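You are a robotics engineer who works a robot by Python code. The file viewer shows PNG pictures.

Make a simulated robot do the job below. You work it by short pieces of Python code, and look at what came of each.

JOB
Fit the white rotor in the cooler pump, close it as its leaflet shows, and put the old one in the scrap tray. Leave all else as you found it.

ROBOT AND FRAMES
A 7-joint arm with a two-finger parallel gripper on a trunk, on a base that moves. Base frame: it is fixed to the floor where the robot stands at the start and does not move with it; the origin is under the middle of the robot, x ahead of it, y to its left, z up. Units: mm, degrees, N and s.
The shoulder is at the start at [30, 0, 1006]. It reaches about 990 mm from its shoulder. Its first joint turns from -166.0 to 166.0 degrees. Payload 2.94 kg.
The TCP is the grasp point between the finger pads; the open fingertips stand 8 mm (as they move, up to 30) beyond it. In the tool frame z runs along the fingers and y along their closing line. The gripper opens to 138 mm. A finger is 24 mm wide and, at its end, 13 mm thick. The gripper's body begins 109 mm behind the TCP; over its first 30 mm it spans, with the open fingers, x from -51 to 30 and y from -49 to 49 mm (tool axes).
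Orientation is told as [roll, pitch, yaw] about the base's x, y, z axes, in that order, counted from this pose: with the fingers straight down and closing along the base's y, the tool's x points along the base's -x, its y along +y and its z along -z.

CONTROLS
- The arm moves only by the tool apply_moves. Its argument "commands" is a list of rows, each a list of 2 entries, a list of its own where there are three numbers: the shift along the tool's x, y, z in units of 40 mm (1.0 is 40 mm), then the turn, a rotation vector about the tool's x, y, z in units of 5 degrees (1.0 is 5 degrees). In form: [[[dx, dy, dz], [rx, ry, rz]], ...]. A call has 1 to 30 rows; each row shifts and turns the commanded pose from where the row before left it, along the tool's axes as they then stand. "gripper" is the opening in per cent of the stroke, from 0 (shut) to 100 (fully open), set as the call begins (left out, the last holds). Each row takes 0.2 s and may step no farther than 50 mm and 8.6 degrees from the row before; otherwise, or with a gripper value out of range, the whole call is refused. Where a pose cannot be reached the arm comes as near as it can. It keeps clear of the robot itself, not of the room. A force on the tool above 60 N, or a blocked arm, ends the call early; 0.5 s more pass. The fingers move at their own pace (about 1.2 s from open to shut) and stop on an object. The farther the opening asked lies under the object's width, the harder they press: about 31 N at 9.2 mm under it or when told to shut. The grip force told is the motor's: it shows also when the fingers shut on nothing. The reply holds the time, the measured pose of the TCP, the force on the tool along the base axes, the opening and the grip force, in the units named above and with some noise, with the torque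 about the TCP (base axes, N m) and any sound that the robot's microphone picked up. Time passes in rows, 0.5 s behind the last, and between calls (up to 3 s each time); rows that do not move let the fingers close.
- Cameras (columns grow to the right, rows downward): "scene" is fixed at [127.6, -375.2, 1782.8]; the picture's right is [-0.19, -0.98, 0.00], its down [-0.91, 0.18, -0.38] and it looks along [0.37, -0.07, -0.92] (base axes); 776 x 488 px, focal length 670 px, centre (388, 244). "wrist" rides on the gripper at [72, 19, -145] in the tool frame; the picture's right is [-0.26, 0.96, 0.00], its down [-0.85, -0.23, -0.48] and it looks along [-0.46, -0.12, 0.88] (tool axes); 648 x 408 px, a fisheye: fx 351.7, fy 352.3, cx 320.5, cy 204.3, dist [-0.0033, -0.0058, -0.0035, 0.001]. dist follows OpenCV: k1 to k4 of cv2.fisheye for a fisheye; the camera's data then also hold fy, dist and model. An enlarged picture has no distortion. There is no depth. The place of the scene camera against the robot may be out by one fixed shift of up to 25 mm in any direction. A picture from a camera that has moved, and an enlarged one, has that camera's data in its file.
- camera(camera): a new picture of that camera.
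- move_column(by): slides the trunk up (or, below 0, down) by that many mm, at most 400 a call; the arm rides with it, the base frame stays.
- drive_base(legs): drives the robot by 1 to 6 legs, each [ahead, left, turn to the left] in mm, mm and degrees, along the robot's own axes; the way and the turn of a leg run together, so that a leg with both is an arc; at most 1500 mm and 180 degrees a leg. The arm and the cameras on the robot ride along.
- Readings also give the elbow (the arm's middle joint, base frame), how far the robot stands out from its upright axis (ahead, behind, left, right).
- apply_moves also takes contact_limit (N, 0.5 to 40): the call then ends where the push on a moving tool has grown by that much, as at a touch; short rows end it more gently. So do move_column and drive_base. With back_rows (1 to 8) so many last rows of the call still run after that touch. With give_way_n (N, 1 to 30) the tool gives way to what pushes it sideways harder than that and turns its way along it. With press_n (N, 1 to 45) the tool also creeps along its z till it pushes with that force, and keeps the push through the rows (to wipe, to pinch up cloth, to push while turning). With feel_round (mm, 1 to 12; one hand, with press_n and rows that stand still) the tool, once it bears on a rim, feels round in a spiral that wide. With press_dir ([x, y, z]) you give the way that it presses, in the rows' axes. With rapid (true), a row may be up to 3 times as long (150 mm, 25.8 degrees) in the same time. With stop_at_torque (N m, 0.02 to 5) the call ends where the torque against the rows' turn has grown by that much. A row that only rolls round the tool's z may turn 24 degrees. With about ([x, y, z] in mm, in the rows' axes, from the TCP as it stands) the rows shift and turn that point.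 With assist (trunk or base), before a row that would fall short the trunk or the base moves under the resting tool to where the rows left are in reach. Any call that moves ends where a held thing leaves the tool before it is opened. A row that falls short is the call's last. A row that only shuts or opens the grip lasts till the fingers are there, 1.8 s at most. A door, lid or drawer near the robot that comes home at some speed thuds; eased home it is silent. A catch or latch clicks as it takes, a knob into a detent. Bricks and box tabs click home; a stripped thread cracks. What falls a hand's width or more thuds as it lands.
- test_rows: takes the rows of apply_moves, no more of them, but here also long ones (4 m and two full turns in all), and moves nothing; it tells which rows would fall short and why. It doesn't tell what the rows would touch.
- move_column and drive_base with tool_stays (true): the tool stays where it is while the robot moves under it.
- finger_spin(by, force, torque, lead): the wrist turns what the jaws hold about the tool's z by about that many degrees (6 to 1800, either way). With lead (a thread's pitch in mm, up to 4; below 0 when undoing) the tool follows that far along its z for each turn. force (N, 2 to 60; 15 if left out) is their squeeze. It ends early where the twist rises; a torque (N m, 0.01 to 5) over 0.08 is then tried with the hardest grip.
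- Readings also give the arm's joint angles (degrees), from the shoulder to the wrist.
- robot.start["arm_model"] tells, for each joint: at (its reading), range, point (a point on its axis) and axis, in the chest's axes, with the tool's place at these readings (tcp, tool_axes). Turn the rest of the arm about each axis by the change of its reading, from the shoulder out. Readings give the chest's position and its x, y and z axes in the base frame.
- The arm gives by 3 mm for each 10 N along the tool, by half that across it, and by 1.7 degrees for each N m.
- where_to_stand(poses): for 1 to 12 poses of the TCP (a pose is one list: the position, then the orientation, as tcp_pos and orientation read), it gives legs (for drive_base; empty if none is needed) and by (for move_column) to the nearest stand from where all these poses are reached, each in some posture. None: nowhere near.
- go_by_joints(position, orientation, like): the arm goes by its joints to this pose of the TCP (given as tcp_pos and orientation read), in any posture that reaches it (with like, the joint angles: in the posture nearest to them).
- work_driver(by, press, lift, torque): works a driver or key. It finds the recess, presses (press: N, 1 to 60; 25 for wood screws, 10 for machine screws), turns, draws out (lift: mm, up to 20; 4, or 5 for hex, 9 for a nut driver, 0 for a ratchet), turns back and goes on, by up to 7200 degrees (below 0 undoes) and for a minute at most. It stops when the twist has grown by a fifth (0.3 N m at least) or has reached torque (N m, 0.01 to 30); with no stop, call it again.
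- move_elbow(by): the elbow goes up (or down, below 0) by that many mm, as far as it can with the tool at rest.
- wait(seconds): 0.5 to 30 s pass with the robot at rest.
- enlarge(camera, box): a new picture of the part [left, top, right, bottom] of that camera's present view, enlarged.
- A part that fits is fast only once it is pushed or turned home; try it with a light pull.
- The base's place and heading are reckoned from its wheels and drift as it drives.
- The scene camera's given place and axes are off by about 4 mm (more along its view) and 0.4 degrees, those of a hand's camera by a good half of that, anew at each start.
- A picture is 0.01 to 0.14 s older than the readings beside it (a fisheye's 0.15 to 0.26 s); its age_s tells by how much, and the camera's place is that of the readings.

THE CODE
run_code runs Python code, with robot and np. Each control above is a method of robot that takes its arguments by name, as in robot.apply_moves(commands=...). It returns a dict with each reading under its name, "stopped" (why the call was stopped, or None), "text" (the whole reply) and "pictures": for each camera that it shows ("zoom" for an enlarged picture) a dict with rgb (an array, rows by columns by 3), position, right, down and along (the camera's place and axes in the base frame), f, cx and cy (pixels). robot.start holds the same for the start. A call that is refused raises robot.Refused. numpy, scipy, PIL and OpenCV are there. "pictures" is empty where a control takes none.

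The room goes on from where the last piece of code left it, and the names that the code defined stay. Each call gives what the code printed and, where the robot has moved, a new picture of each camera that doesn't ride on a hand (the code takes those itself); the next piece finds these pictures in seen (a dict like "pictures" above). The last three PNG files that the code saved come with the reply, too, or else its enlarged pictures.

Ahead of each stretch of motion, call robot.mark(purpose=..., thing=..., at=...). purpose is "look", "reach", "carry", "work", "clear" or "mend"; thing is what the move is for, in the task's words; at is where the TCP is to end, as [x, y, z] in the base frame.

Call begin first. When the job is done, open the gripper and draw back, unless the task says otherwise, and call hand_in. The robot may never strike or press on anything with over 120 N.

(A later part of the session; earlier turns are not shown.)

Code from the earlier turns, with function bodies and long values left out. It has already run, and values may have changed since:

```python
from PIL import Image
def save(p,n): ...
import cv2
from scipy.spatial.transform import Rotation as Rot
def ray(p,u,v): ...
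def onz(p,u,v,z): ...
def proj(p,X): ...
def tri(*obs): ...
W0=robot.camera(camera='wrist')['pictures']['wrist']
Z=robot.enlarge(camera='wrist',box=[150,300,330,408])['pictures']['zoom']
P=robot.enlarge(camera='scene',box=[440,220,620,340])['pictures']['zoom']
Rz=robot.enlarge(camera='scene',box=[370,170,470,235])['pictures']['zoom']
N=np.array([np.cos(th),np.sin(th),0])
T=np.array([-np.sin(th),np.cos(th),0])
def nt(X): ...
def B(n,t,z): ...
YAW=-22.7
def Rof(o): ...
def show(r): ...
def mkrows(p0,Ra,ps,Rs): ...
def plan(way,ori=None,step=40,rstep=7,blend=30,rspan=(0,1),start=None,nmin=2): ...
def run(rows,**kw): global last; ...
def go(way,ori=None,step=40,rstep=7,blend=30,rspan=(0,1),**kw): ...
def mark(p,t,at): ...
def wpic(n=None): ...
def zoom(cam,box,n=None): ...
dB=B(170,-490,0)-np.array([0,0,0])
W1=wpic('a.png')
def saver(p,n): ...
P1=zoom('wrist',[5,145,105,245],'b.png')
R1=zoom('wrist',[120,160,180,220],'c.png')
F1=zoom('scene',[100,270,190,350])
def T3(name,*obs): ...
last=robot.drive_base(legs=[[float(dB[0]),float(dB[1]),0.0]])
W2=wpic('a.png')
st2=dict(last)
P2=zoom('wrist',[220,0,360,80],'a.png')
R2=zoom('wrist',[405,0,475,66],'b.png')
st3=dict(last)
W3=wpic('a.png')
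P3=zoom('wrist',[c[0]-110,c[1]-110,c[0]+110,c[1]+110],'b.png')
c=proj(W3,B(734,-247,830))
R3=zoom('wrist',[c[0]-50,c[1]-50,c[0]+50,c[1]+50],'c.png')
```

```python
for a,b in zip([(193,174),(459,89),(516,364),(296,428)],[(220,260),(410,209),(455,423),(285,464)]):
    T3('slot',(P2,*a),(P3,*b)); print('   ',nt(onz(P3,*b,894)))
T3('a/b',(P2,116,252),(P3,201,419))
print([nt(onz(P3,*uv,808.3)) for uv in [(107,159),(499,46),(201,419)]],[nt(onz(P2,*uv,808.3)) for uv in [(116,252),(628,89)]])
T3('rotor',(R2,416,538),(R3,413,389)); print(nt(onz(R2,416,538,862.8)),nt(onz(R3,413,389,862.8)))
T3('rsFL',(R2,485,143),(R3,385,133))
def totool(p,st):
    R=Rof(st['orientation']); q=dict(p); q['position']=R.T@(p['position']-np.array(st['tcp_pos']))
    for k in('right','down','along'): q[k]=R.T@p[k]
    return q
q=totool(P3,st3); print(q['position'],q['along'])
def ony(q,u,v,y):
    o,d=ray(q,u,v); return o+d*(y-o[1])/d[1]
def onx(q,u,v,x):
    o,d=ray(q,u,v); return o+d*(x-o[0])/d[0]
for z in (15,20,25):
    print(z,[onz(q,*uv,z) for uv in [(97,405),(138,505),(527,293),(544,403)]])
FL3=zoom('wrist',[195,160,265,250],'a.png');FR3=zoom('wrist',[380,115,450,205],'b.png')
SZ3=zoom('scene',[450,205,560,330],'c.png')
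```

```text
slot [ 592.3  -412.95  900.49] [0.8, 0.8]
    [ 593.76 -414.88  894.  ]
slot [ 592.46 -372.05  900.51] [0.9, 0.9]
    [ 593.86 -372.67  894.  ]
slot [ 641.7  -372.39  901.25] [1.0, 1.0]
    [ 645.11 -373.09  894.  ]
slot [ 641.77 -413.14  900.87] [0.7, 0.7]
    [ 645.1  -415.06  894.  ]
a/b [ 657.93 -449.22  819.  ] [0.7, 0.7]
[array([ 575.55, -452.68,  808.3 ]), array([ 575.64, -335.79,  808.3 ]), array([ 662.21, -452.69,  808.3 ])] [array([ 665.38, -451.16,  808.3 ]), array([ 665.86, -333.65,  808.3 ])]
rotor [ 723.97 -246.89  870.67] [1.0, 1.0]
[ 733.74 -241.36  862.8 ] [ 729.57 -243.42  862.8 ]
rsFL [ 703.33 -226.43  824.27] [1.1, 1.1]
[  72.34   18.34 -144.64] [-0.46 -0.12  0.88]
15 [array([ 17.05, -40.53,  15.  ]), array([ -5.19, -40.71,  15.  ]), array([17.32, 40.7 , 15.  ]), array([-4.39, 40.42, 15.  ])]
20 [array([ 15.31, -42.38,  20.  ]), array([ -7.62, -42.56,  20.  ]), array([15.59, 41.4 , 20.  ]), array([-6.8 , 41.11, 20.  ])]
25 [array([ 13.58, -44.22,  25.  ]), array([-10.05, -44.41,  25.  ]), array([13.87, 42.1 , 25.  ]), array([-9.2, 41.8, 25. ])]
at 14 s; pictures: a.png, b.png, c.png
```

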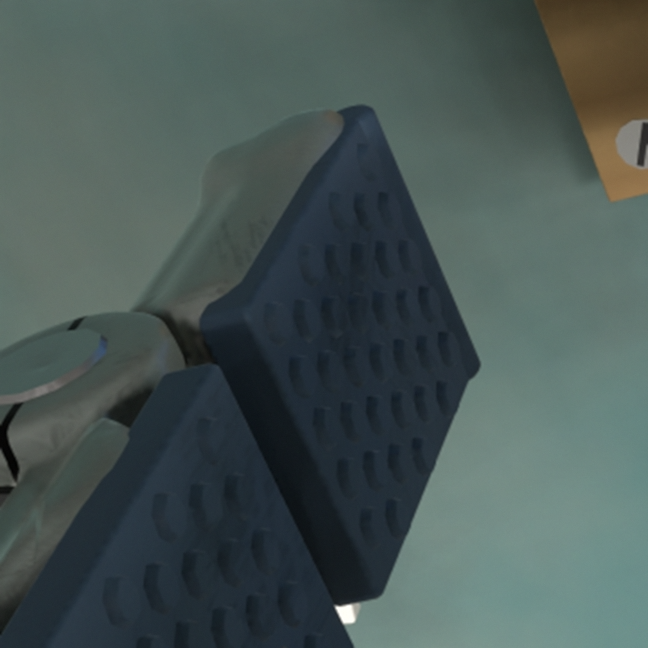

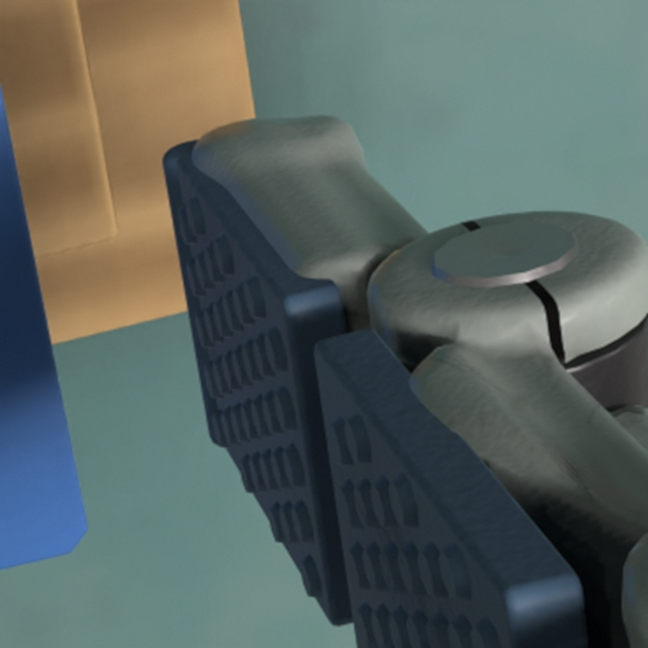

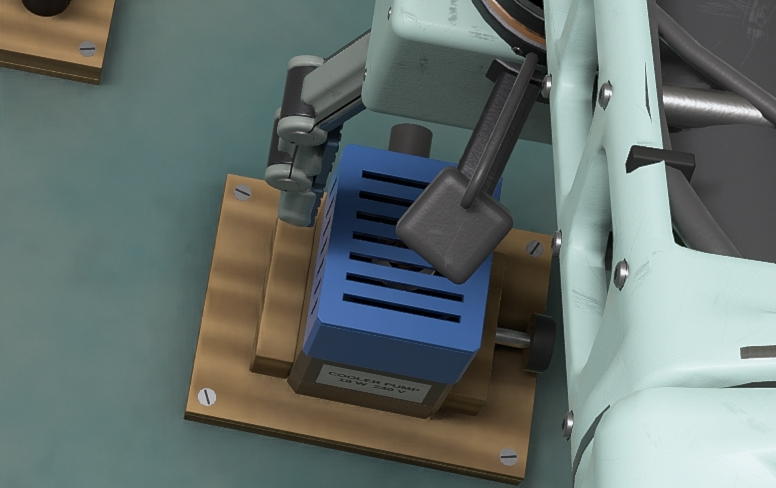

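```python
ps=[wpic() for i in range(8)]
print(np.array([np.r_[p['position'],p['along']*1000] for p in ps])); print(W3['position'],P3['position'],R3['position'])
save(F1,'a.png')
SF3=zoom('scene',[465,210,515,270],'b.png')
Image.fromarray(cv2.resize(W2['rgb'][110:290,140:520],None,fx=3,fy=3,interpolation=cv2.INTER_CUBIC)).save('c.png')
```

```text
[[ 360.5 -562.8 1094.1  375.9 -286.5 -881.2]
 [ 360.5 -562.8 1094.1  375.9 -286.5 -881.2]
 [ 360.5 -562.8 1094.1  375.9 -286.5 -881.2]
 [ 360.5 -562.8 1094.1  375.9 -286.5 -881.2]
 [ 360.5 -562.8 1094.1  375.9 -286.5 -881.2]
 [ 360.5 -562.8 1094.1  375.9 -286.5 -881.2]
 [ 360.5 -562.8 1094.1  375.9 -286.5 -881.2]
 [ 360.5 -562.8 1094.1  375.9 -286.5 -881.2]]
[ 360.5 -562.8 1094.1] [ 360.5 -562.8 1094.1] [ 360.5 -562.8 1094.1]
at 14 s; pictures: a.png, b.png, c.png
```

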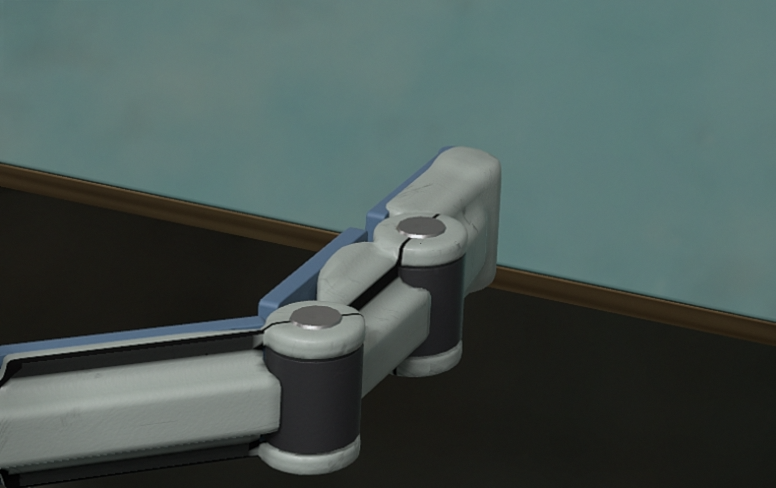

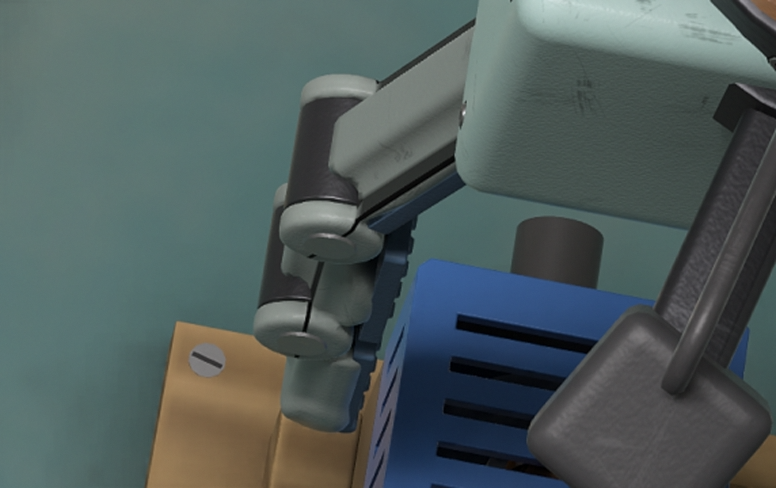

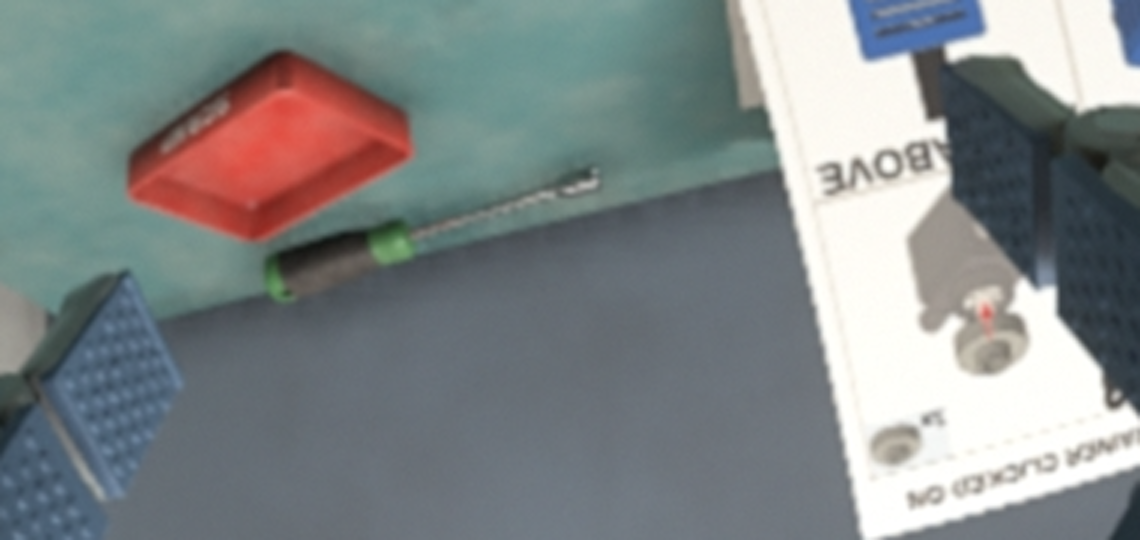

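```python
from scipy.optimize import least_squares
st0=dict(robot.start); st1=dict(tcp_pos=[435.5,-84.0,1039.7],orientation=[-0.5,-39.9,-22.5])
ST={0:st0,1:st1,2:st2,3:st3}
OBS=[]
def ob(view,p,**pts):
    for k,uv in pts.items(): OBS.append((view,p,k,uv))
ob('s',P,a=(135,139),b=(439,198),c=(411.5,414.5),d=(97.5,352.5),s1=(361,275),s2=(238.5,252),s3=(260,117),s4=(381,139))
ob('s',Rz,rt=(379,146),rFL=(251,319),rFR=(448.5,356.5),rBL=(290,144),rBR=(484.5,180.5))
ob(0,Z,c=(268,341.5))
ob(1,P1,d=(368,203),a=(568,292),c=(128,272))
ob(1,R1,rt=(329,508),rFL=(357,262),rFR=(190,306),rBL=(476,335))
ob(2,P2,b=(116.5,252),a=(628,89),s1=(193,174),s2=(459,89),s3=(516,364),s4=(296,428))
ob(2,R2,rt=(416,538),rFL=(485,143),rFR=(194,230.5),rBR=(164,461))
ob(3,P3,c=(107,159),d=(499.5,46),b=(201,419),s1=(220,260),s2=(410,209),s3=(455,423),s4=(285,464))
ob(3,R3,rt=(413,389),rFL=(385,133),rFR=(150,187))
FOB=[(3,FL3,1,-1,0,(372,108)),(3,FL3,-1,-1,0,(481,370)),(3,FL3,1,-1,1,(243,318)),(3,FL3,-1,-1,1,(380,597)),
     (3,FR3,1,1,0,(164,152)),(3,FR3,-1,1,0,(210,443)),(3,FR3,1,1,1,(286,306)),(3,FR3,-1,1,1,(330,624)),
     (2,W2,1,-1,0,(182.3,200.3)),(2,W2,-1,-1,0,(201.6,238)),(2,W2,1,1,0,(453.6,132)),(2,W2,-1,1,0,(457.6,176))]
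def xf(p,Rm,dt,about=None):
    q=dict(p); about=p['position'] if about is None else about
    q['position']=Rm@(p['position']-about)+about+dt
    for k in('right','down','along'): q[k]=Rm@p[k]
    return q
rv=lambda v: Rot.from_rotvec(np.radians(v)).as_matrix()
def wcor(p,st,m):
    R=Rof(st['orientation']); return xf(p,rv(R@m[3:]),R@m[:3])
EXTRA=[]
def solve(verbose=True):
    global MW,MS,PT,VE
    names=sorted({o[2] for o in OBS}); views=sorted(ST)
    x0=np.zeros(20+6*len(views)+3*len(names)); x0[15:20]=[11.5,0,22,8,34]
    for i,n in enumerate(names): x0[20+6*len(views)+3*i:][:3]=tri(*[(o[1],*o[3]) for o in OBS if o[2]==n])[0]
    def un(x):
        return x[:6],x[6:12],x[12:15],x[15:20],dict(zip(views,x[20:20+6*len(views)].reshape(-1,6))),dict(zip(names,x[20+6*len(views):].reshape(-1,3)))
    def res(x):
        mw,ms,mb,fg,ve,pt=un(x); r=[]; cache={}
        for v,p,k,uv in OBS:
            if id(p) not in cache:
                if v=='s': q=xf(p,rv(ms[3:]),ms[:3])
                else:
                    q=xf(wcor(p,ST[v],mw),rv(ve[v][3:]),ve[v][:3],np.array(ST[v]['tcp_pos']))
                    if v<2: q=xf(q,rv([0,0,mb[2]]),np.r_[mb[:2],0],np.array([-32,-515,0.]))
                cache[id(p)]=q
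            r+=list((proj(cache[id(p)],pt[k])-uv)/1.2)
        for v,p,sx,sy,top,uv in FOB:
            q=totool(wcor(p,ST[v],mw),ST[v]); X=[sx*fg[0],sy*(ST[v]['grip_width']/2+fg[1]),(fg[2] if v==3 else fg[3])-top*fg[4]]
            r+=list((proj(q,X)-uv)/p['f']*180/0.4)
        r+=list(mw[:3]/2.5)+list(mw[3:]/0.25)+list(ms[:3]/12)+list(ms[3:]/0.4)+list(mb/[6,6,.5])+list((fg-[11.6,0,22,8,34])/[.5,.8,5,1,10])
        for v in views: r+=list(ve[v]/[.5,.5,.5,.1,.1,.1])
        for grp in (['a','b','c','d'],['s1','s2','s3','s4'],['rFL','rFR','rBL','rBR']):
            z=np.array([pt[g][2] for g in grp]); r+=list((z-z.mean())/0.15)
        for e in EXTRA: r+=list(e(pt))
        return np.array(r)
    s=least_squares(res,x0); MW,MS,mb,fg,VE,PT=un(s.x)
    sd=np.sqrt(np.diag(np.linalg.inv(s.jac.T@s.jac)))
    print('cost',2*s.cost,len(s.fun)-len(x0),'MW',MW,sd[:6],'MS',MS,'base',mb,'fg',fg)
    if verbose:
        for v in views: print(v,VE[v])
        for n in names: print(n,nt(PT[n]),un(sd)[5][n])
    return s
s=solve()
```

```text
cost 82.88651418779402 79 MW [-1.69  0.85 -1.84 -0.1   0.14  0.01] [0.64 0.39 0.86 0.1  0.15 0.09] MS [11.69  6.54 -5.27 -0.06  0.35 -0.04] base [-1.5  -0.76  0.09] fg [11.78  0.99 24.92  7.25 33.55]
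0 [ 0.01 -0.01  0.03 -0.01 -0.01 -0.  ]
1 [-0.02  0.01 -0.15  0.04  0.03 -0.  ]
2 [-0.41 -0.56 -0.33 -0.07  0.08  0.03]
3 [ 0.4   0.55  0.47  0.06 -0.11 -0.03]
a [ 663.06 -333.62  812.48] [0.93 0.63 1.27]
b [ 662.67 -449.91  812.5 ] [0.85 0.74 1.27]
c [ 576.68 -449.77  812.5 ] [0.79 0.68 1.27]
d [ 576.88 -333.68  812.51] [0.8  0.64 1.27]
rBL [ 751.21 -220.86  818.55] [1.17 0.77 1.29]
rBR [ 750.99 -262.99  818.54] [1.12 0.71 1.29]
rFL [ 709.18 -220.78  818.52] [1.06 0.71 1.27]
rFR [ 709.07 -262.79  818.55] [1.01 0.66 1.28]
rt [ 730.53 -241.88  866.02] [1.04 0.67 1.19]
s1 [ 594.86 -412.63  897.48] [0.67 0.58 1.08]
s2 [ 595.03 -370.73  897.5 ] [0.7  0.53 1.08]
s3 [ 645.87 -371.    897.51] [0.82 0.57 1.08]
s4 [ 645.72 -412.92  897.48] [0.77 0.64 1.09]
at 14 s; pictures: none, as the robot has not moved
```

```python
YAW=-22.8
PC=np.array([620.2,-391.8])
g=B(*PC,899)
mark('reach','strainer',g)
go([g],[0,0,YAW],step=20)
Z0=[[0,0,0],[0,0,0]]
run([Z0]*3,gripper=30)
st4=dict(last); W4=wpic('a.png')
c=proj(W4,B(*PC,885)); P4=zoom('wrist',[c[0]-140,c[1]-170,c[0]+140,c[1]+110],'b.png')
SZ4=zoom('scene',[450,215,560,330],'c.png')
```

```text
t 15.5 stop None tcp [422.7, -599.4, 899.2] nt [ 621.27 -389.85  899.2 ] ori [-0.3, 0.1, -22.8] F [-0.1, -0.2, -0.6] M [0.03, -0.02, -0.02] w 85.8 gf 0.1
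   > joints allow a turn about the tool's z of: [210.0, -180.0]
t 16.6 stop None tcp [422.0, -600.6, 898.6] nt [ 621.09 -391.22  898.6 ] ori [-0.4, 0.1, -22.7] F [-1.4, -1.5, 0.2] M [-0.06, 0.03, 0.02] w 58.0 gf 30.5
   > mean force: [-0.45, -1.27, 0.11]
   > joints allow a turn about the tool's z of: [210.0, -180.0]
at 17 s; pictures: scene, a.png, b.png, c.png
```

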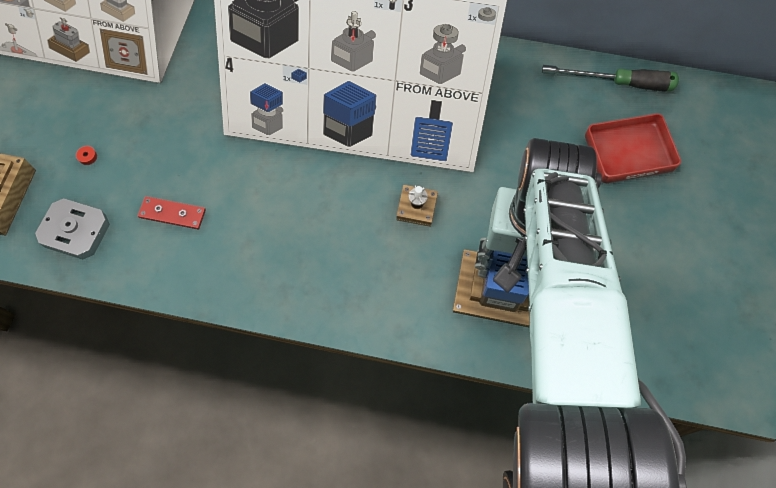

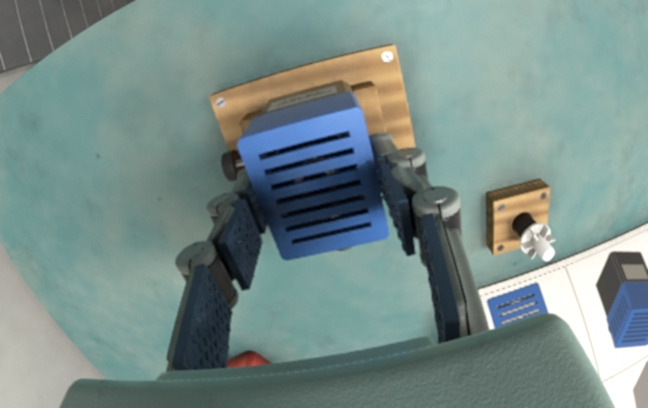

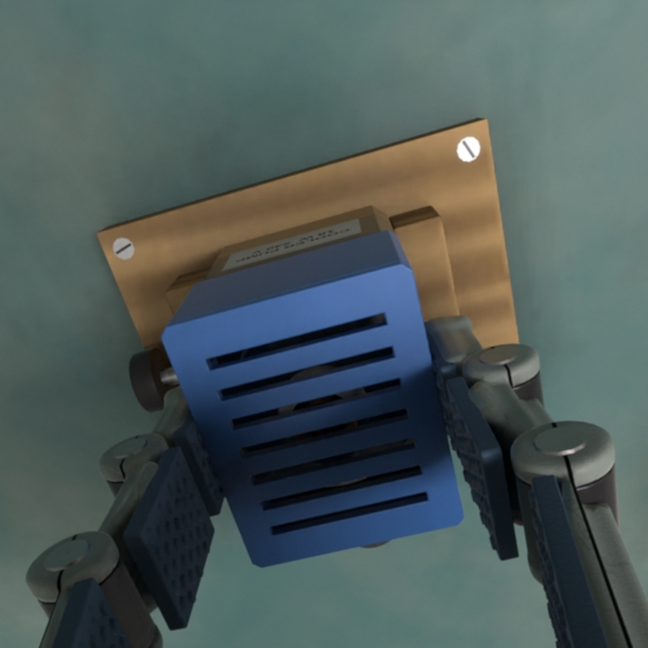

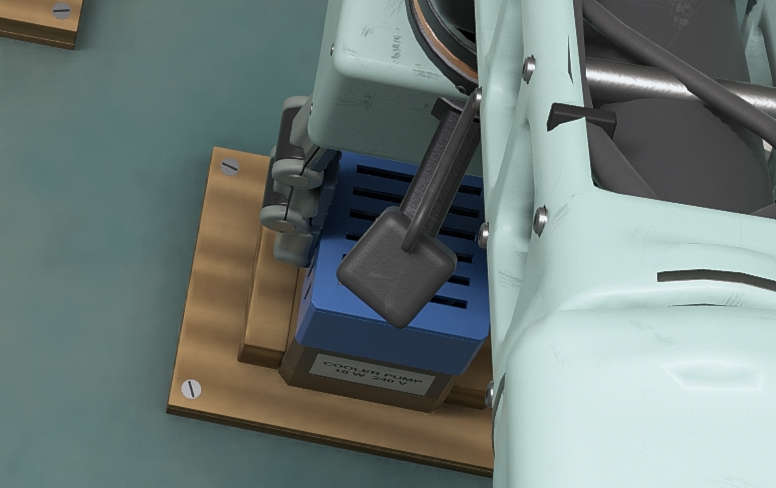

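```python
R4=zoom('wrist',[470,170,570,270],'a.png')
print(W4['position']-Rof(st4['orientation'])@[72,19,-145],last['chest position'],last['chest axes'])
p=np.array(last['tcp_pos'])
mark('work','strainer',p+[0,0,55])
run([[[0,0,-d/40],[0,0,0]] for d in (2,3,3,3,4,5,8,12,10,5)])
st5=dict(last); W5=wpic('b.png'); SZ5=zoom('scene',[450,205,560,330],'c.png')
```

```text
[ 422.27 -600.35  899.71] [-32.4, -515.7, 1005.8] [[1.0, -0.0011, 0.0001], [0.0011, 1.0, 0.0002], [-0.0001, -0.0002, 1.0]]
t 19.1 stop None tcp [422.9, -601.0, 953.3] nt [ 622.07 -391.25  953.3 ] ori [-0.3, 0.1, -22.7] F [-0.7, 0.8, -0.3] M [0.01, 0.02, 0.0] w 58.0 gf 30.9
   > joints allow a turn about the tool's z of: [220.0, -180.0]
   > heard: pop
at 19 s; pictures: scene, a.png, b.png, c.png
```

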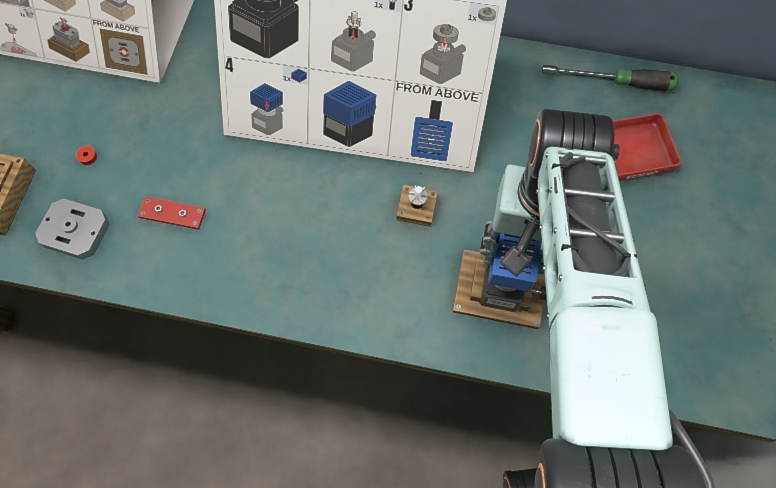

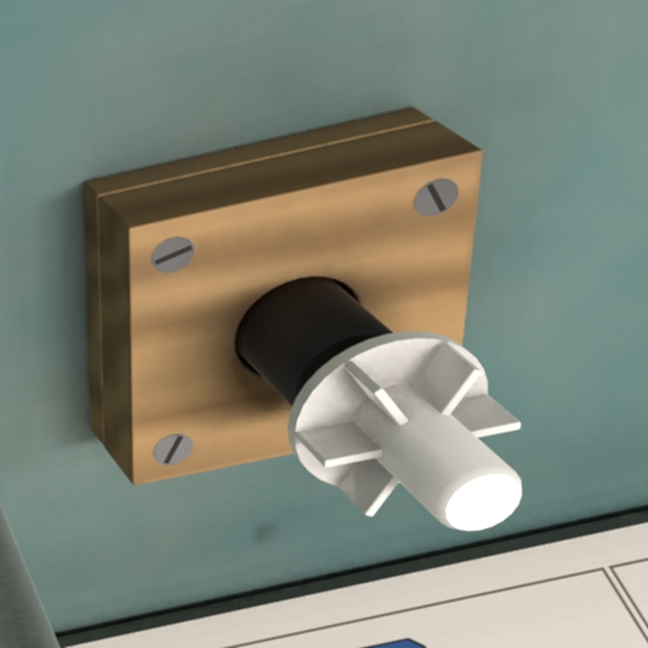

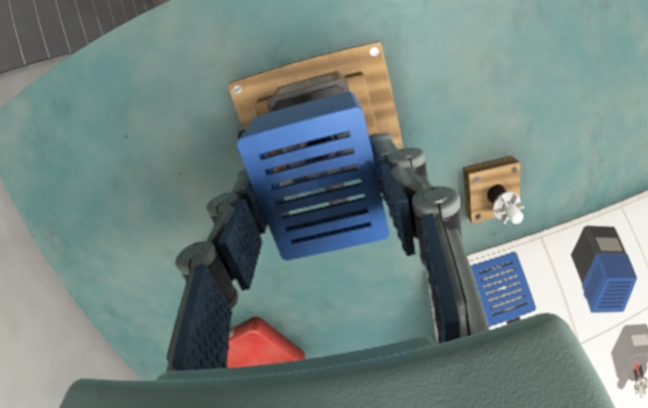

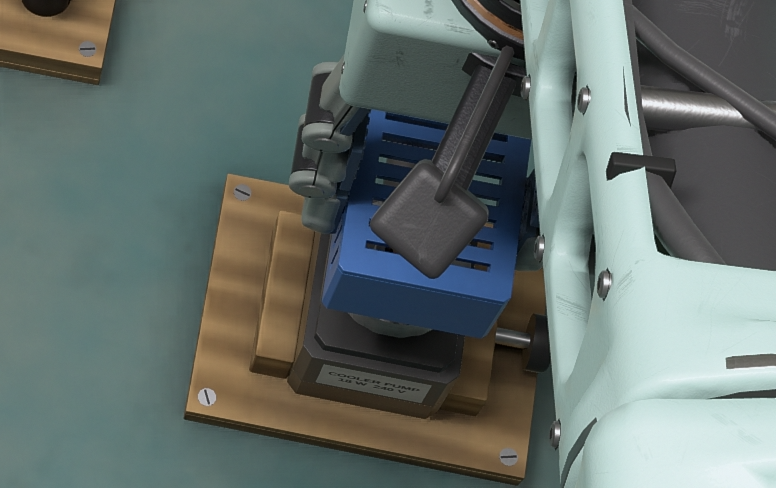

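```python
ST[4]=st4
ob(4,P4,c=(124,248.5),d=(468.5,149.5),s1=(206,359),s2=(385,312),s3=(428,500),s4=(273,535))
ob(4,R4,rt=(484,502),rFL=(436,197),rFR=(173,254.5),rBR=(173,449.5))
s=solve()
def sc(p): return xf(p,rv(MS[3:]),MS[:3])
def wc(p,st): return wcor(p,st,MW)
def onn(p,u,v,n):
    o,d=ray(p,u,v); return nt(o+d*(n-o@N)/(d@N))
def ont(p,u,v,t):
    o,d=ray(p,u,v); return nt(o+d*(t-o@T)/(d@T))
print([nt(onz(wc(P4,st4),*uv,897.4)) for uv in [(172,326),(400,266),(262,567),(455,526)]])
print(onn(sc(P),280,324,584),onn(sc(P),297,290,584),onn(wc(P4,st4),290,255,584),onn(wc(P3,st3),300,160,584))
```

```text
cost 92.29050574219468 99 MW [-1.55  0.74 -1.24 -0.12  0.04  0.01] [0.62 0.37 0.78 0.09 0.15 0.09] MS [10.86  7.19 -6.13 -0.11  0.24 -0.05] base [-1.31 -0.64  0.1 ] fg [11.77  0.9  25.05  7.47 33.41]
0 [ 0.01 -0.03  0.04 -0.01 -0.01 -0.01]
1 [-0.02  0.02 -0.17  0.05  0.03 -0.  ]
2 [-0.21 -0.42 -0.33 -0.08  0.06 -0.  ]
3 [ 1.04  0.52  0.66  0.05 -0.16 -0.04]
4 [-0.84 -0.12 -0.19  0.04  0.03  0.04]
a [ 664.18 -333.39  812.2 ] [0.79 0.54 1.19]
b [ 663.76 -449.71  812.22] [0.71 0.66 1.2 ]
c [ 577.75 -449.51  812.22] [0.63 0.58 1.2 ]
d [ 577.98 -333.42  812.23] [0.64 0.52 1.19]
rBL [ 752.39 -220.62  818.43] [1.04 0.66 1.23]
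rBR [ 752.17 -262.76  818.42] [0.98 0.59 1.23]
rFL [ 710.3  -220.53  818.41] [0.93 0.59 1.21]
rFR [ 710.18 -262.56  818.42] [0.87 0.55 1.21]
rt [ 731.51 -241.62  866.05] [0.92 0.56 1.14]
s1 [ 595.73 -412.45  897.15] [0.55 0.51 1.01]
s2 [ 595.88 -370.48  897.17] [0.59 0.45 1.  ]
s3 [ 646.78 -370.79  897.18] [0.7  0.49 1.01]
s4 [ 646.66 -412.67  897.15] [0.65 0.57 1.01]
[array([ 587.14, -416.77,  897.4 ]), array([ 587.59, -364.54,  897.4 ]), array([ 656.66, -418.04,  897.4 ]), array([ 657.12, -365.13,  897.4 ])]
[ 584.   -391.53  865.76] [ 584.   -391.13  903.49] [ 584.   -389.55  871.76] [ 584.   -393.12  865.02]
at 19 s; pictures: none, as the robot has not moved
```

```python
SP=np.array([600,-560.])
mark('carry','strainer',B(*SP,838))
go([B(*SP,953),B(*SP,848)],[0,0,YAW],blend=70)
def dz(*ds): return [[[0,0,d/40],[0,0,0]] for d in ds]
run(dz(3,2,2,2,2,2,2,2),contact_limit=4)
st6=dict(last); W6=wpic('a.png')
c=proj(W6,B(*PC,865)); print(c); P6=zoom('wrist',[c[0]-80,c[1]-80,min(648,c[0]+80),c[1]+80],'b.png')
SZ6=zoom('scene',[465,228,555,318],'c.png')
```

```text
t 21.4 stop None tcp [335.2, -748.8, 846.4] nt [ 598.2  -561.44  846.4 ] ori [-0.3, 0.0, -22.7] F [0.2, 0.1, 0.0] M [-0.01, 0.0, -0.03] w 58.0 gf 30.7
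   > joints allow a turn about the tool's z of: [240.0, -160.0]
t 22.8 stop stopped in row 5: the force on the tool changed by as much as was asked; the commanded pose now lies on the row's line, as far along as the tool got tcp [335.8, -747.2, 840.9] nt [ 598.14 -559.73  840.9 ] ori [-0.3, 0.1, -22.7] F [0.6, 0.2, 1.3] M [-0.03, 0.03, 0.0] w 58.0 gf 31.1
   > joints allow a turn about the tool's z of: [240.0, -160.0]
   > stopped in row 5: the force on the tool changed by as much as was asked; the commanded pose now lies on the row's line, as far along as the tool got
[638.12 179.2 ]
at 23 s; pictures: scene, a.png, b.png, c.png
```

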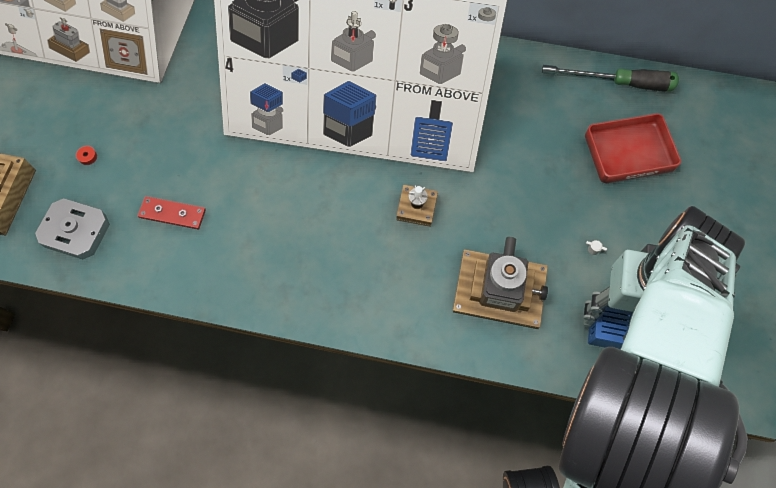

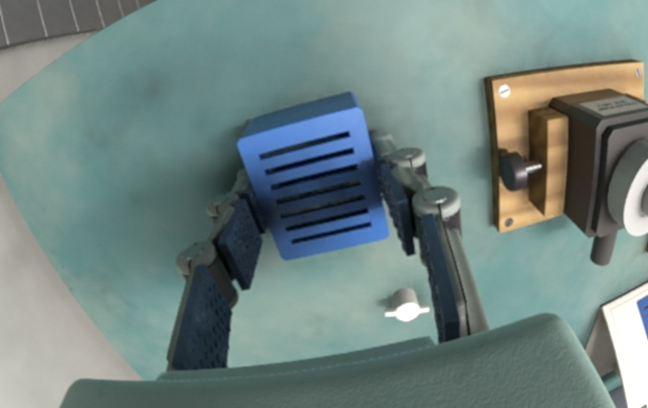

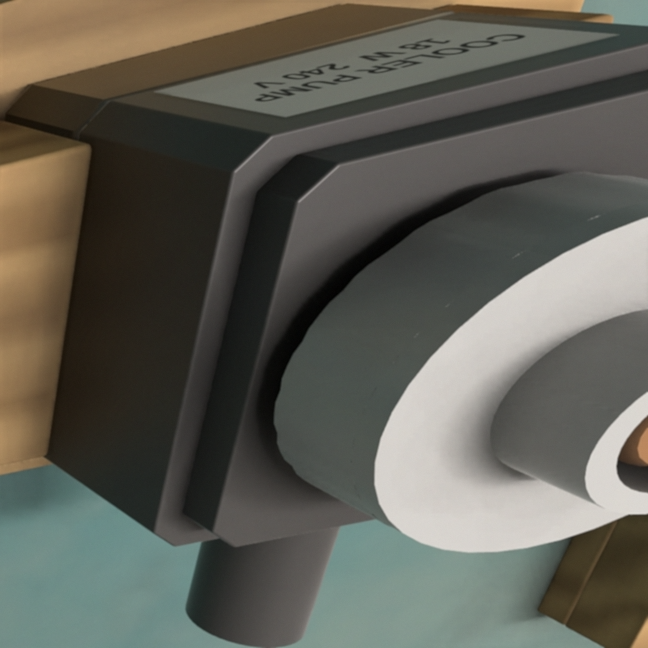

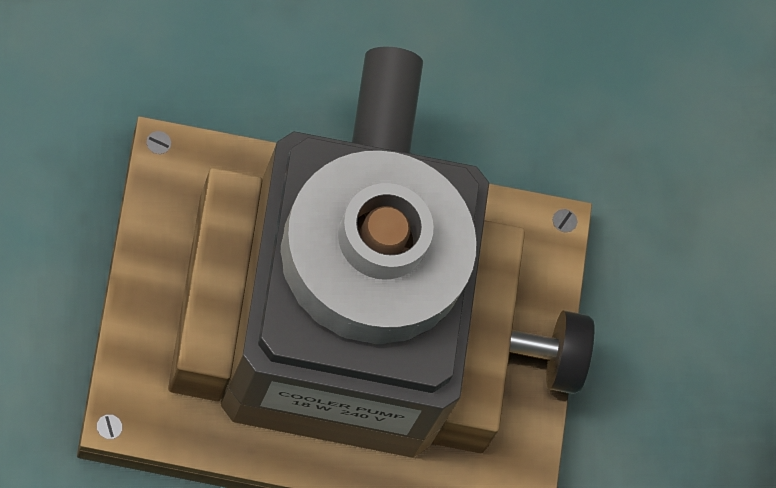

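```python
PC=np.array([621.1,-391.6])
def onaxis(p,u,v,c):
    o,d=ray(p,u,v); c=B(*c,0); s=((c-o)[:2]@d[:2])/(d[:2]@d[:2]); return nt(o+s*d)
q=sc(SZ6)
for n,uv in dict(captop=(382,239),spout=(389,225),rotor=(388,226)).items(): print(n,onaxis(q,*uv,PC))
def circ(p,uvs,z):
    X=np.array([nt(onz(p,*uv,z))[:2] for uv in uvs]); A=np.c_[2*X,np.ones(len(X))]; s=np.linalg.lstsq(A,(X**2).sum(1),rcond=None)[0]
    r=np.sqrt(s[2]+s[0]**2+s[1]**2); return np.r_[s[:2],2*r,np.std(np.linalg.norm(X-s[:2],axis=1))]
q6=wc(P6,st6)
for z in (878,880,882,884):
    print(z,circ(q,[(289,235),(476,243),(385,151),(378,327)],z),circ(q6,[(640,218),(500,293),(420,365),(374,470),(400,530),(470,552),(560,541)],z))
for z in (865,867,869):
    print(z,circ(q6,[(580,173),(470,200),(370,270),(290,360),(274,425),(295,475)],z),circ(q,[(282,250),(378,343),(320,321),(440,324)],z))
print(circ(q,[(345,224),(433,228),(390,183),(387,266)],893),circ(q,[(357,224),(421,227),(390,195),(388,255)],893),circ(q,[(368,226),(408,227),(389,207),(388,246)],890))
T3('step corner',(q,434,386),(q6,337,162));T3('body corner',(q,444,408),(q6,272,137))
print(circ(wc(R4,st4),[(289,425),(400,332),(487,380),(330,484),(330,358)],839))
```

```text
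captop [ 621.05 -391.76  880.72]
spout [ 621.05 -391.76  891.42]
rotor [ 621.08 -391.65  890.51]
878 [ 622.35 -392.17   49.22    0.08] [ 625.87 -387.15   51.35    0.17]
880 [ 621.57 -391.93   49.11    0.08] [ 624.09 -389.93   50.42    0.17]
882 [ 620.78 -391.7    49.      0.08] [ 622.31 -392.72   49.48    0.16]
884 [ 620.   -391.46   48.89    0.08] [ 620.53 -395.5    48.55    0.16]
865 [ 625.22 -388.71   51.      0.3 ] [ 623.06 -392.77   50.35    0.05]
867 [ 623.63 -391.17   50.17    0.3 ] [ 622.29 -392.54   50.24    0.05]
869 [ 622.05 -393.64   49.34    0.29] [ 621.51 -392.31   50.13    0.05]
[ 620.6  -391.54   22.86    0.06] [ 620.45 -391.56   16.56    0.02] [ 621.17 -391.73   10.6     0.11]
step corner [ 590.59 -412.82  863.14] [0.6, 0.6]
body corner [ 587.05 -416.91  857.97] [0.8, 0.8]
[ 735.86 -238.68   30.95    0.27]
at 23 s; pictures: none, as the robot has not moved
```

```python
CAM=np.mean([totool(w,s)['position'] for w,s in [(W0,st0),(W1,st1),(W2,st2),(W3,st3),(W4,st4),(W5,st5),(W6,st6)]],axis=0)
print(np.array([totool(w,s)['position'] for w,s in [(W0,st0),(W1,st1),(W2,st2),(W3,st3),(W4,st4),(W5,st5),(W6,st6)]]),CAM)
SPOSE=np.array(last['tcp_pos'])
mark('clear','strainer',SPOSE)
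run([Z0],gripper=54)
mark('reach','cap',B(*PC,898))
go([SPOSE+[0,0,112],B(*PC,953),B(*PC,915)],[0,0,YAW],blend=45)
st7=dict(last); W7=wpic('a.png')
c=proj(W7,B(*PC,875)); P7=zoom('wrist',[c[0]-70,c[1]-70,c[0]+70,c[1]+70],'b.png')
print(nt(W7['position']-Rof(st7['orientation'])@CAM))
```

```text
[[  71.03   19.43 -146.37]
 [  72.46   20.4  -144.85]
 [  72.81   20.55 -145.5 ]
 [  72.34   18.34 -144.64]
 [  71.85   19.33 -146.11]
 [  73.     18.46 -144.77]
 [  72.01   17.89 -145.87]] [  72.22   19.2  -145.44]
t 23.6 stop None tcp [335.8, -747.3, 840.9] nt [ 598.18 -559.83  840.9 ] ori [0.3, 0.1, -22.8] F [-0.3, -0.4, -0.1] M [-0.01, 0.0, -0.01] w 74.8 gf 0.1
   > mean force: [0.07, 0.08, 0.19]
   > joints allow a turn about the tool's z of: [240.0, -160.0]
t 26.0 stop None tcp [421.3, -602.0, 914.6] nt [ 620.98 -392.79  914.6 ] ori [0.0, -0.2, -22.9] F [0.0, 0.4, 0.0] M [0.03, 0.01, 0.03] w 74.8 gf 0.1
   > joints allow a turn about the tool's z of: [210.0, -180.0]
[ 622.77 -391.05  914.81]
at 26 s; pictures: scene, a.png, b.png
```

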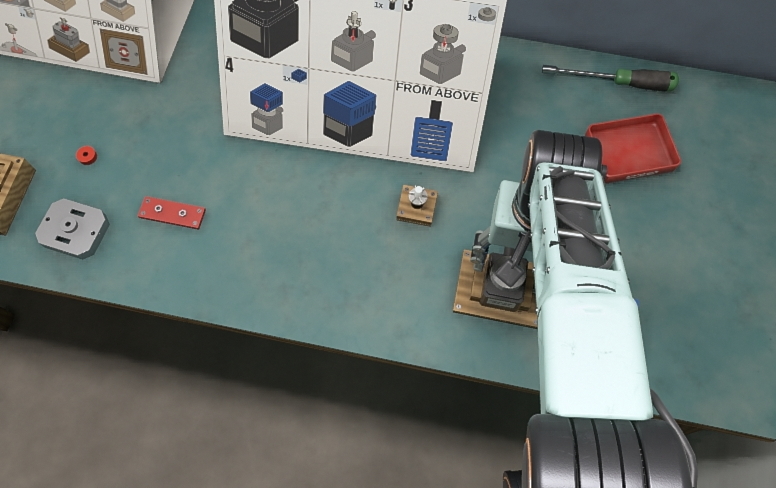

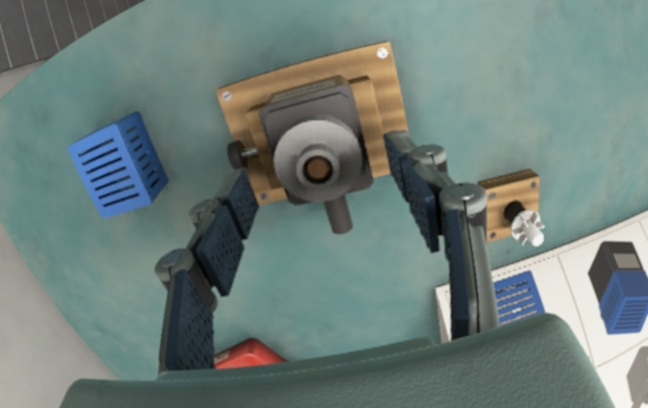

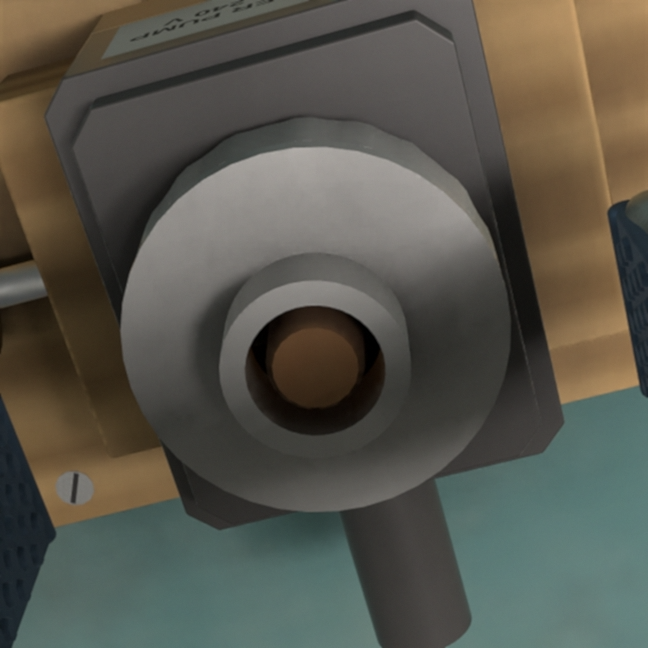

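```python
def axes(p): return np.array([p['right'],p['down'],p['along']]).T
prs=[(W0,st0),(W1,st1),(W2,st2),(W3,st3),(W4,st4),(W5,st5),(W6,st6),(W7,st7)]
RC=Rot.from_matrix([axes(totool(w,s)) for w,s in prs]); print(np.degrees((RC*RC.mean().inv()).as_rotvec())); RC=RC.mean().as_matrix()
print(axes(P7)-axes(W7), axes(P6)-axes(W6))
# camera in the tool frame, fitted on the finger pads and on the gripped strainer
def tc(p,m=None):
    m=MT if m is None else m
    q=dict(p); A=rv(m[3:])@RC; q['position']=CAM+m[:3]; q['right'],q['down'],q['along']=A.T; return q
def resT(x):
    m,fg=x[:6],x[6:]; r=[]
    for v,p,sx,sy,top,uv in FOB:
        X=[sx*fg[0],sy*(ST[v]['grip_width']/2+fg[1]),(fg[2] if v==3 else fg[3])-top*fg[4]]
        r+=list((proj(tc(p,m),X)-uv)/p['f']*180/0.4)
    return np.r_[r,m[:3]/2.5,(m[3:]-[-.1,.05,0])/0.15,(fg-[11.6,0,22,8,34])/[.5,.8,5,1,10]]
s=least_squares(resT,np.r_[np.zeros(6),11.6,0,22,8,34]); MT=s.x[:6]; print(s.x,2*s.cost)
def circT(p,uvs,z):
    X=np.array([onz(tc(p),*uv,z)[:2] for uv in uvs]); A=np.c_[2*X,np.ones(len(X))]; s=np.linalg.lstsq(A,(X**2).sum(1),rcond=None)[0]
    r=np.sqrt(s[2]+s[0]**2+s[1]**2); return np.r_[s[:2],2*r,np.std(np.linalg.norm(X-s[:2],axis=1))]
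print('strainer in tool',np.mean([onz(tc(P4),*uv,1.8) for uv in [(206,359),(385,312),(428,500),(273,535)]],axis=0))
for z in (32,33.5,35):
    print(z,circT(P7,[(121,332),(510,330),(316,147),(316,512)],z),circT(P7,[(220,368),(411,368),(316,281),(316,458)],z-11))
print('tips',ony(tc(P7),608,208,38.3),ony(tc(P7),641,392,38.3),ony(tc(P7),57,537,-38.3))
```

```text
[[ 0.16  0.03 -0.09]
 [ 0.06  0.04 -0.03]
 [-0.01 -0.   -0.01]
 [-0.11  0.1  -0.17]
 [-0.06 -0.06  0.06]
 [-0.11 -0.05  0.04]
 [-0.1  -0.15  0.16]
 [ 0.15  0.1   0.04]]
[[0. 0. 0.]
 [0. 0. 0.]
 [0. 0. 0.]] [[0. 0. 0.]
 [0. 0. 0.]
 [0. 0. 0.]]
[-1.38  0.7  -0.42 -0.16  0.12 -0.04 11.77  0.87 25.17  7.94 33.42] 32.70611576586647
strainer in tool [0.47 0.2  1.8 ]
32 [ 2.98  0.7  47.64  0.01] [ 3.38  0.83 22.2   0.  ]
33.5 [ 2.41  0.54 48.04  0.01] [ 2.78  0.66 22.4   0.  ]
35 [ 1.84  0.37 48.44  0.01] [ 2.17  0.49 22.6   0.  ]
tips [ 9.93 38.3  32.12] [-15.47  38.3   34.35] [-13.23 -38.3   29.07]
at 26 s; pictures: none, as the robot has not moved
```

```python
def dxyz(*ds): return [[[float(x)/40 for x in d],[0,0,0]] for d in ds]
run(dxyz((1.2,0.3,9),(0.4,0.1,6),(0,0,3)))
st8=dict(last); W8=wpic(); P8=zoom('wrist',[245,95,395,245]); 
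mark('work','cap',last['tcp_pos'])
last=robot.finger_spin(by=-1080,force=25,torque=1.5,lead=-3); show(last); print(last['joint angles'])
st9=dict(last); W9=wpic('a.png'); P9=zoom('wrist',[245,95,395,245],'b.png'); zoom('scene',[450,205,560,330],'c.png');
```

```text
t 27.0 stop None tcp [420.2, -601.3, 897.4] nt [ 619.7  -392.56  897.4 ] ori [0.0, -0.2, -22.9] F [-0.8, 0.7, -0.1] M [0.01, 0.01, 0.02] w 74.8 gf 0.0
   > joints allow a turn about the tool's z of: [210.0, -180.0]
t 52.2 stop it has come off its thread and is still held tcp [420.7, -602.0, 907.3] nt [ 620.43 -393.02  907.3 ] ori [-0.6, 0.3, 137.1] F [-0.3, 0.2, -0.5] M [0.03, 0.02, 0.0] w 48.6 gf 30.6
   > fingers rolled: -700.0
   > strokes: 5
   > stopped: it has come off its thread and is still held
[18.5, 14.1, 7.6, 110.1, -1.7, 55.3, -147.5]
at 52 s; pictures: scene, a.png, b.png, c.png
```

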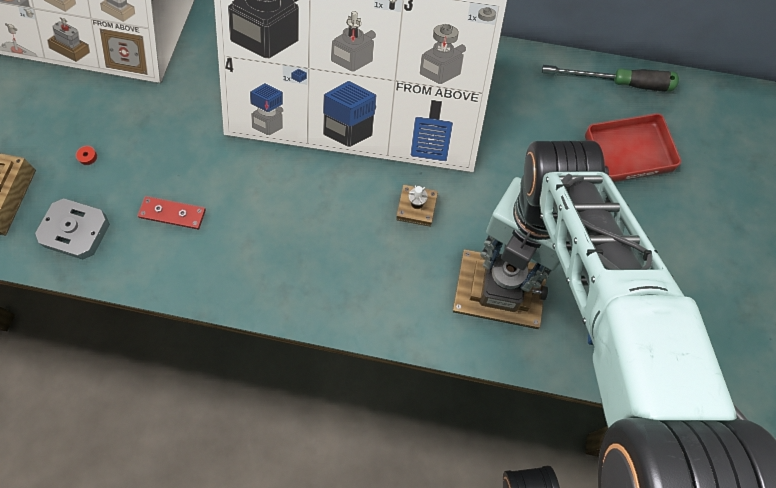

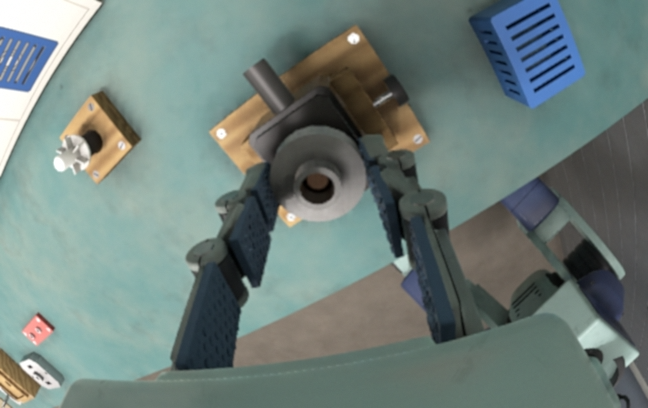

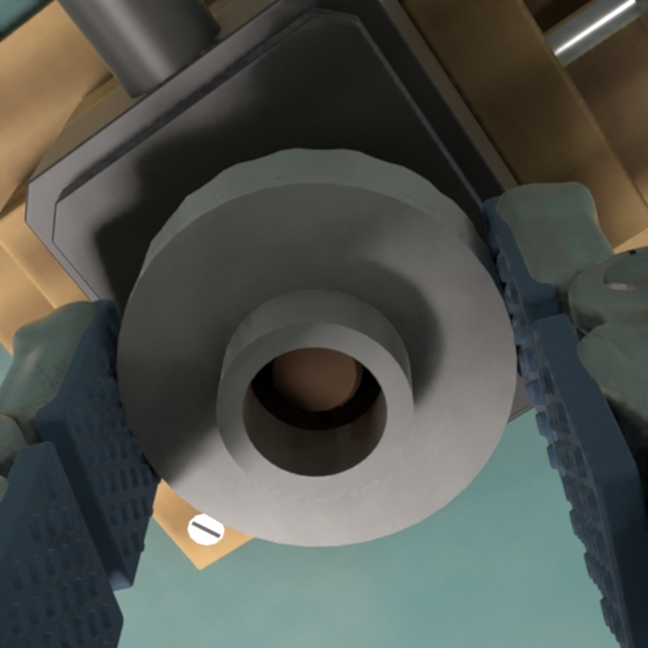

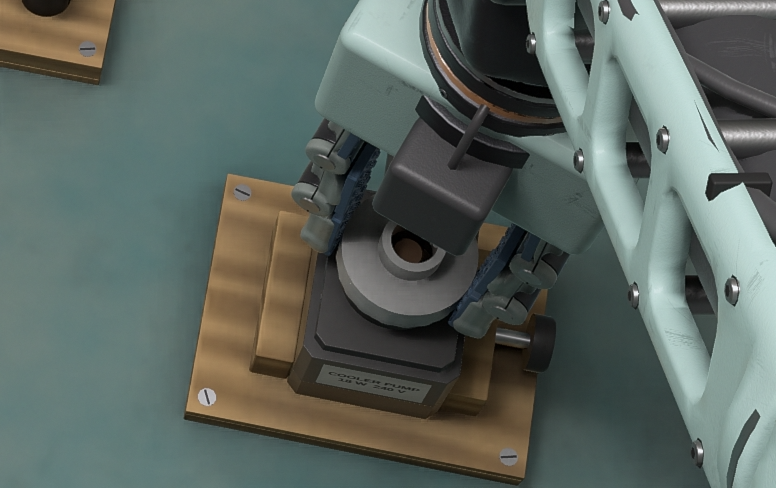

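```python
Q9=zoom('wrist',[200,10,440,250],'a.png'); R9=zoom('wrist',[45,85,150,190],'b.png'); save(P8,'c.png')
for z in (16,18,20): print(z,circT(P9,[(118,366),(517,362),(317,182),(317,547)],z),circT(P9,[(217,412),(414,410),(315,321),(315,502)],z-11))
print('tips',ony(tc(P9),481,204,25.2),ony(tc(P9),115,301,-25.2))
for z in (30,32,34): print(z,circT(P9,[(305,149),(220,172),(160,232),(400,166),(465,222)],z))
```

```text
16 [ 0.07  0.09 48.84  0.  ] [ 0.28 -0.08 23.05  0.11]
18 [-0.8  -0.15 49.44  0.  ] [-0.66 -0.34 23.36  0.12]
20 [-1.68 -0.4  50.04  0.  ] [-1.59 -0.61 23.66  0.12]
tips [ 1.49 25.2  59.38] [  9.76 -25.2   34.27]
30 [ 1.21  0.16 46.87  0.1 ]
32 [ 0.41 -0.06 47.4   0.11]
34 [-0.38 -0.29 47.93  0.11]
at 52 s; pictures: a.png, b.png, c.png
```

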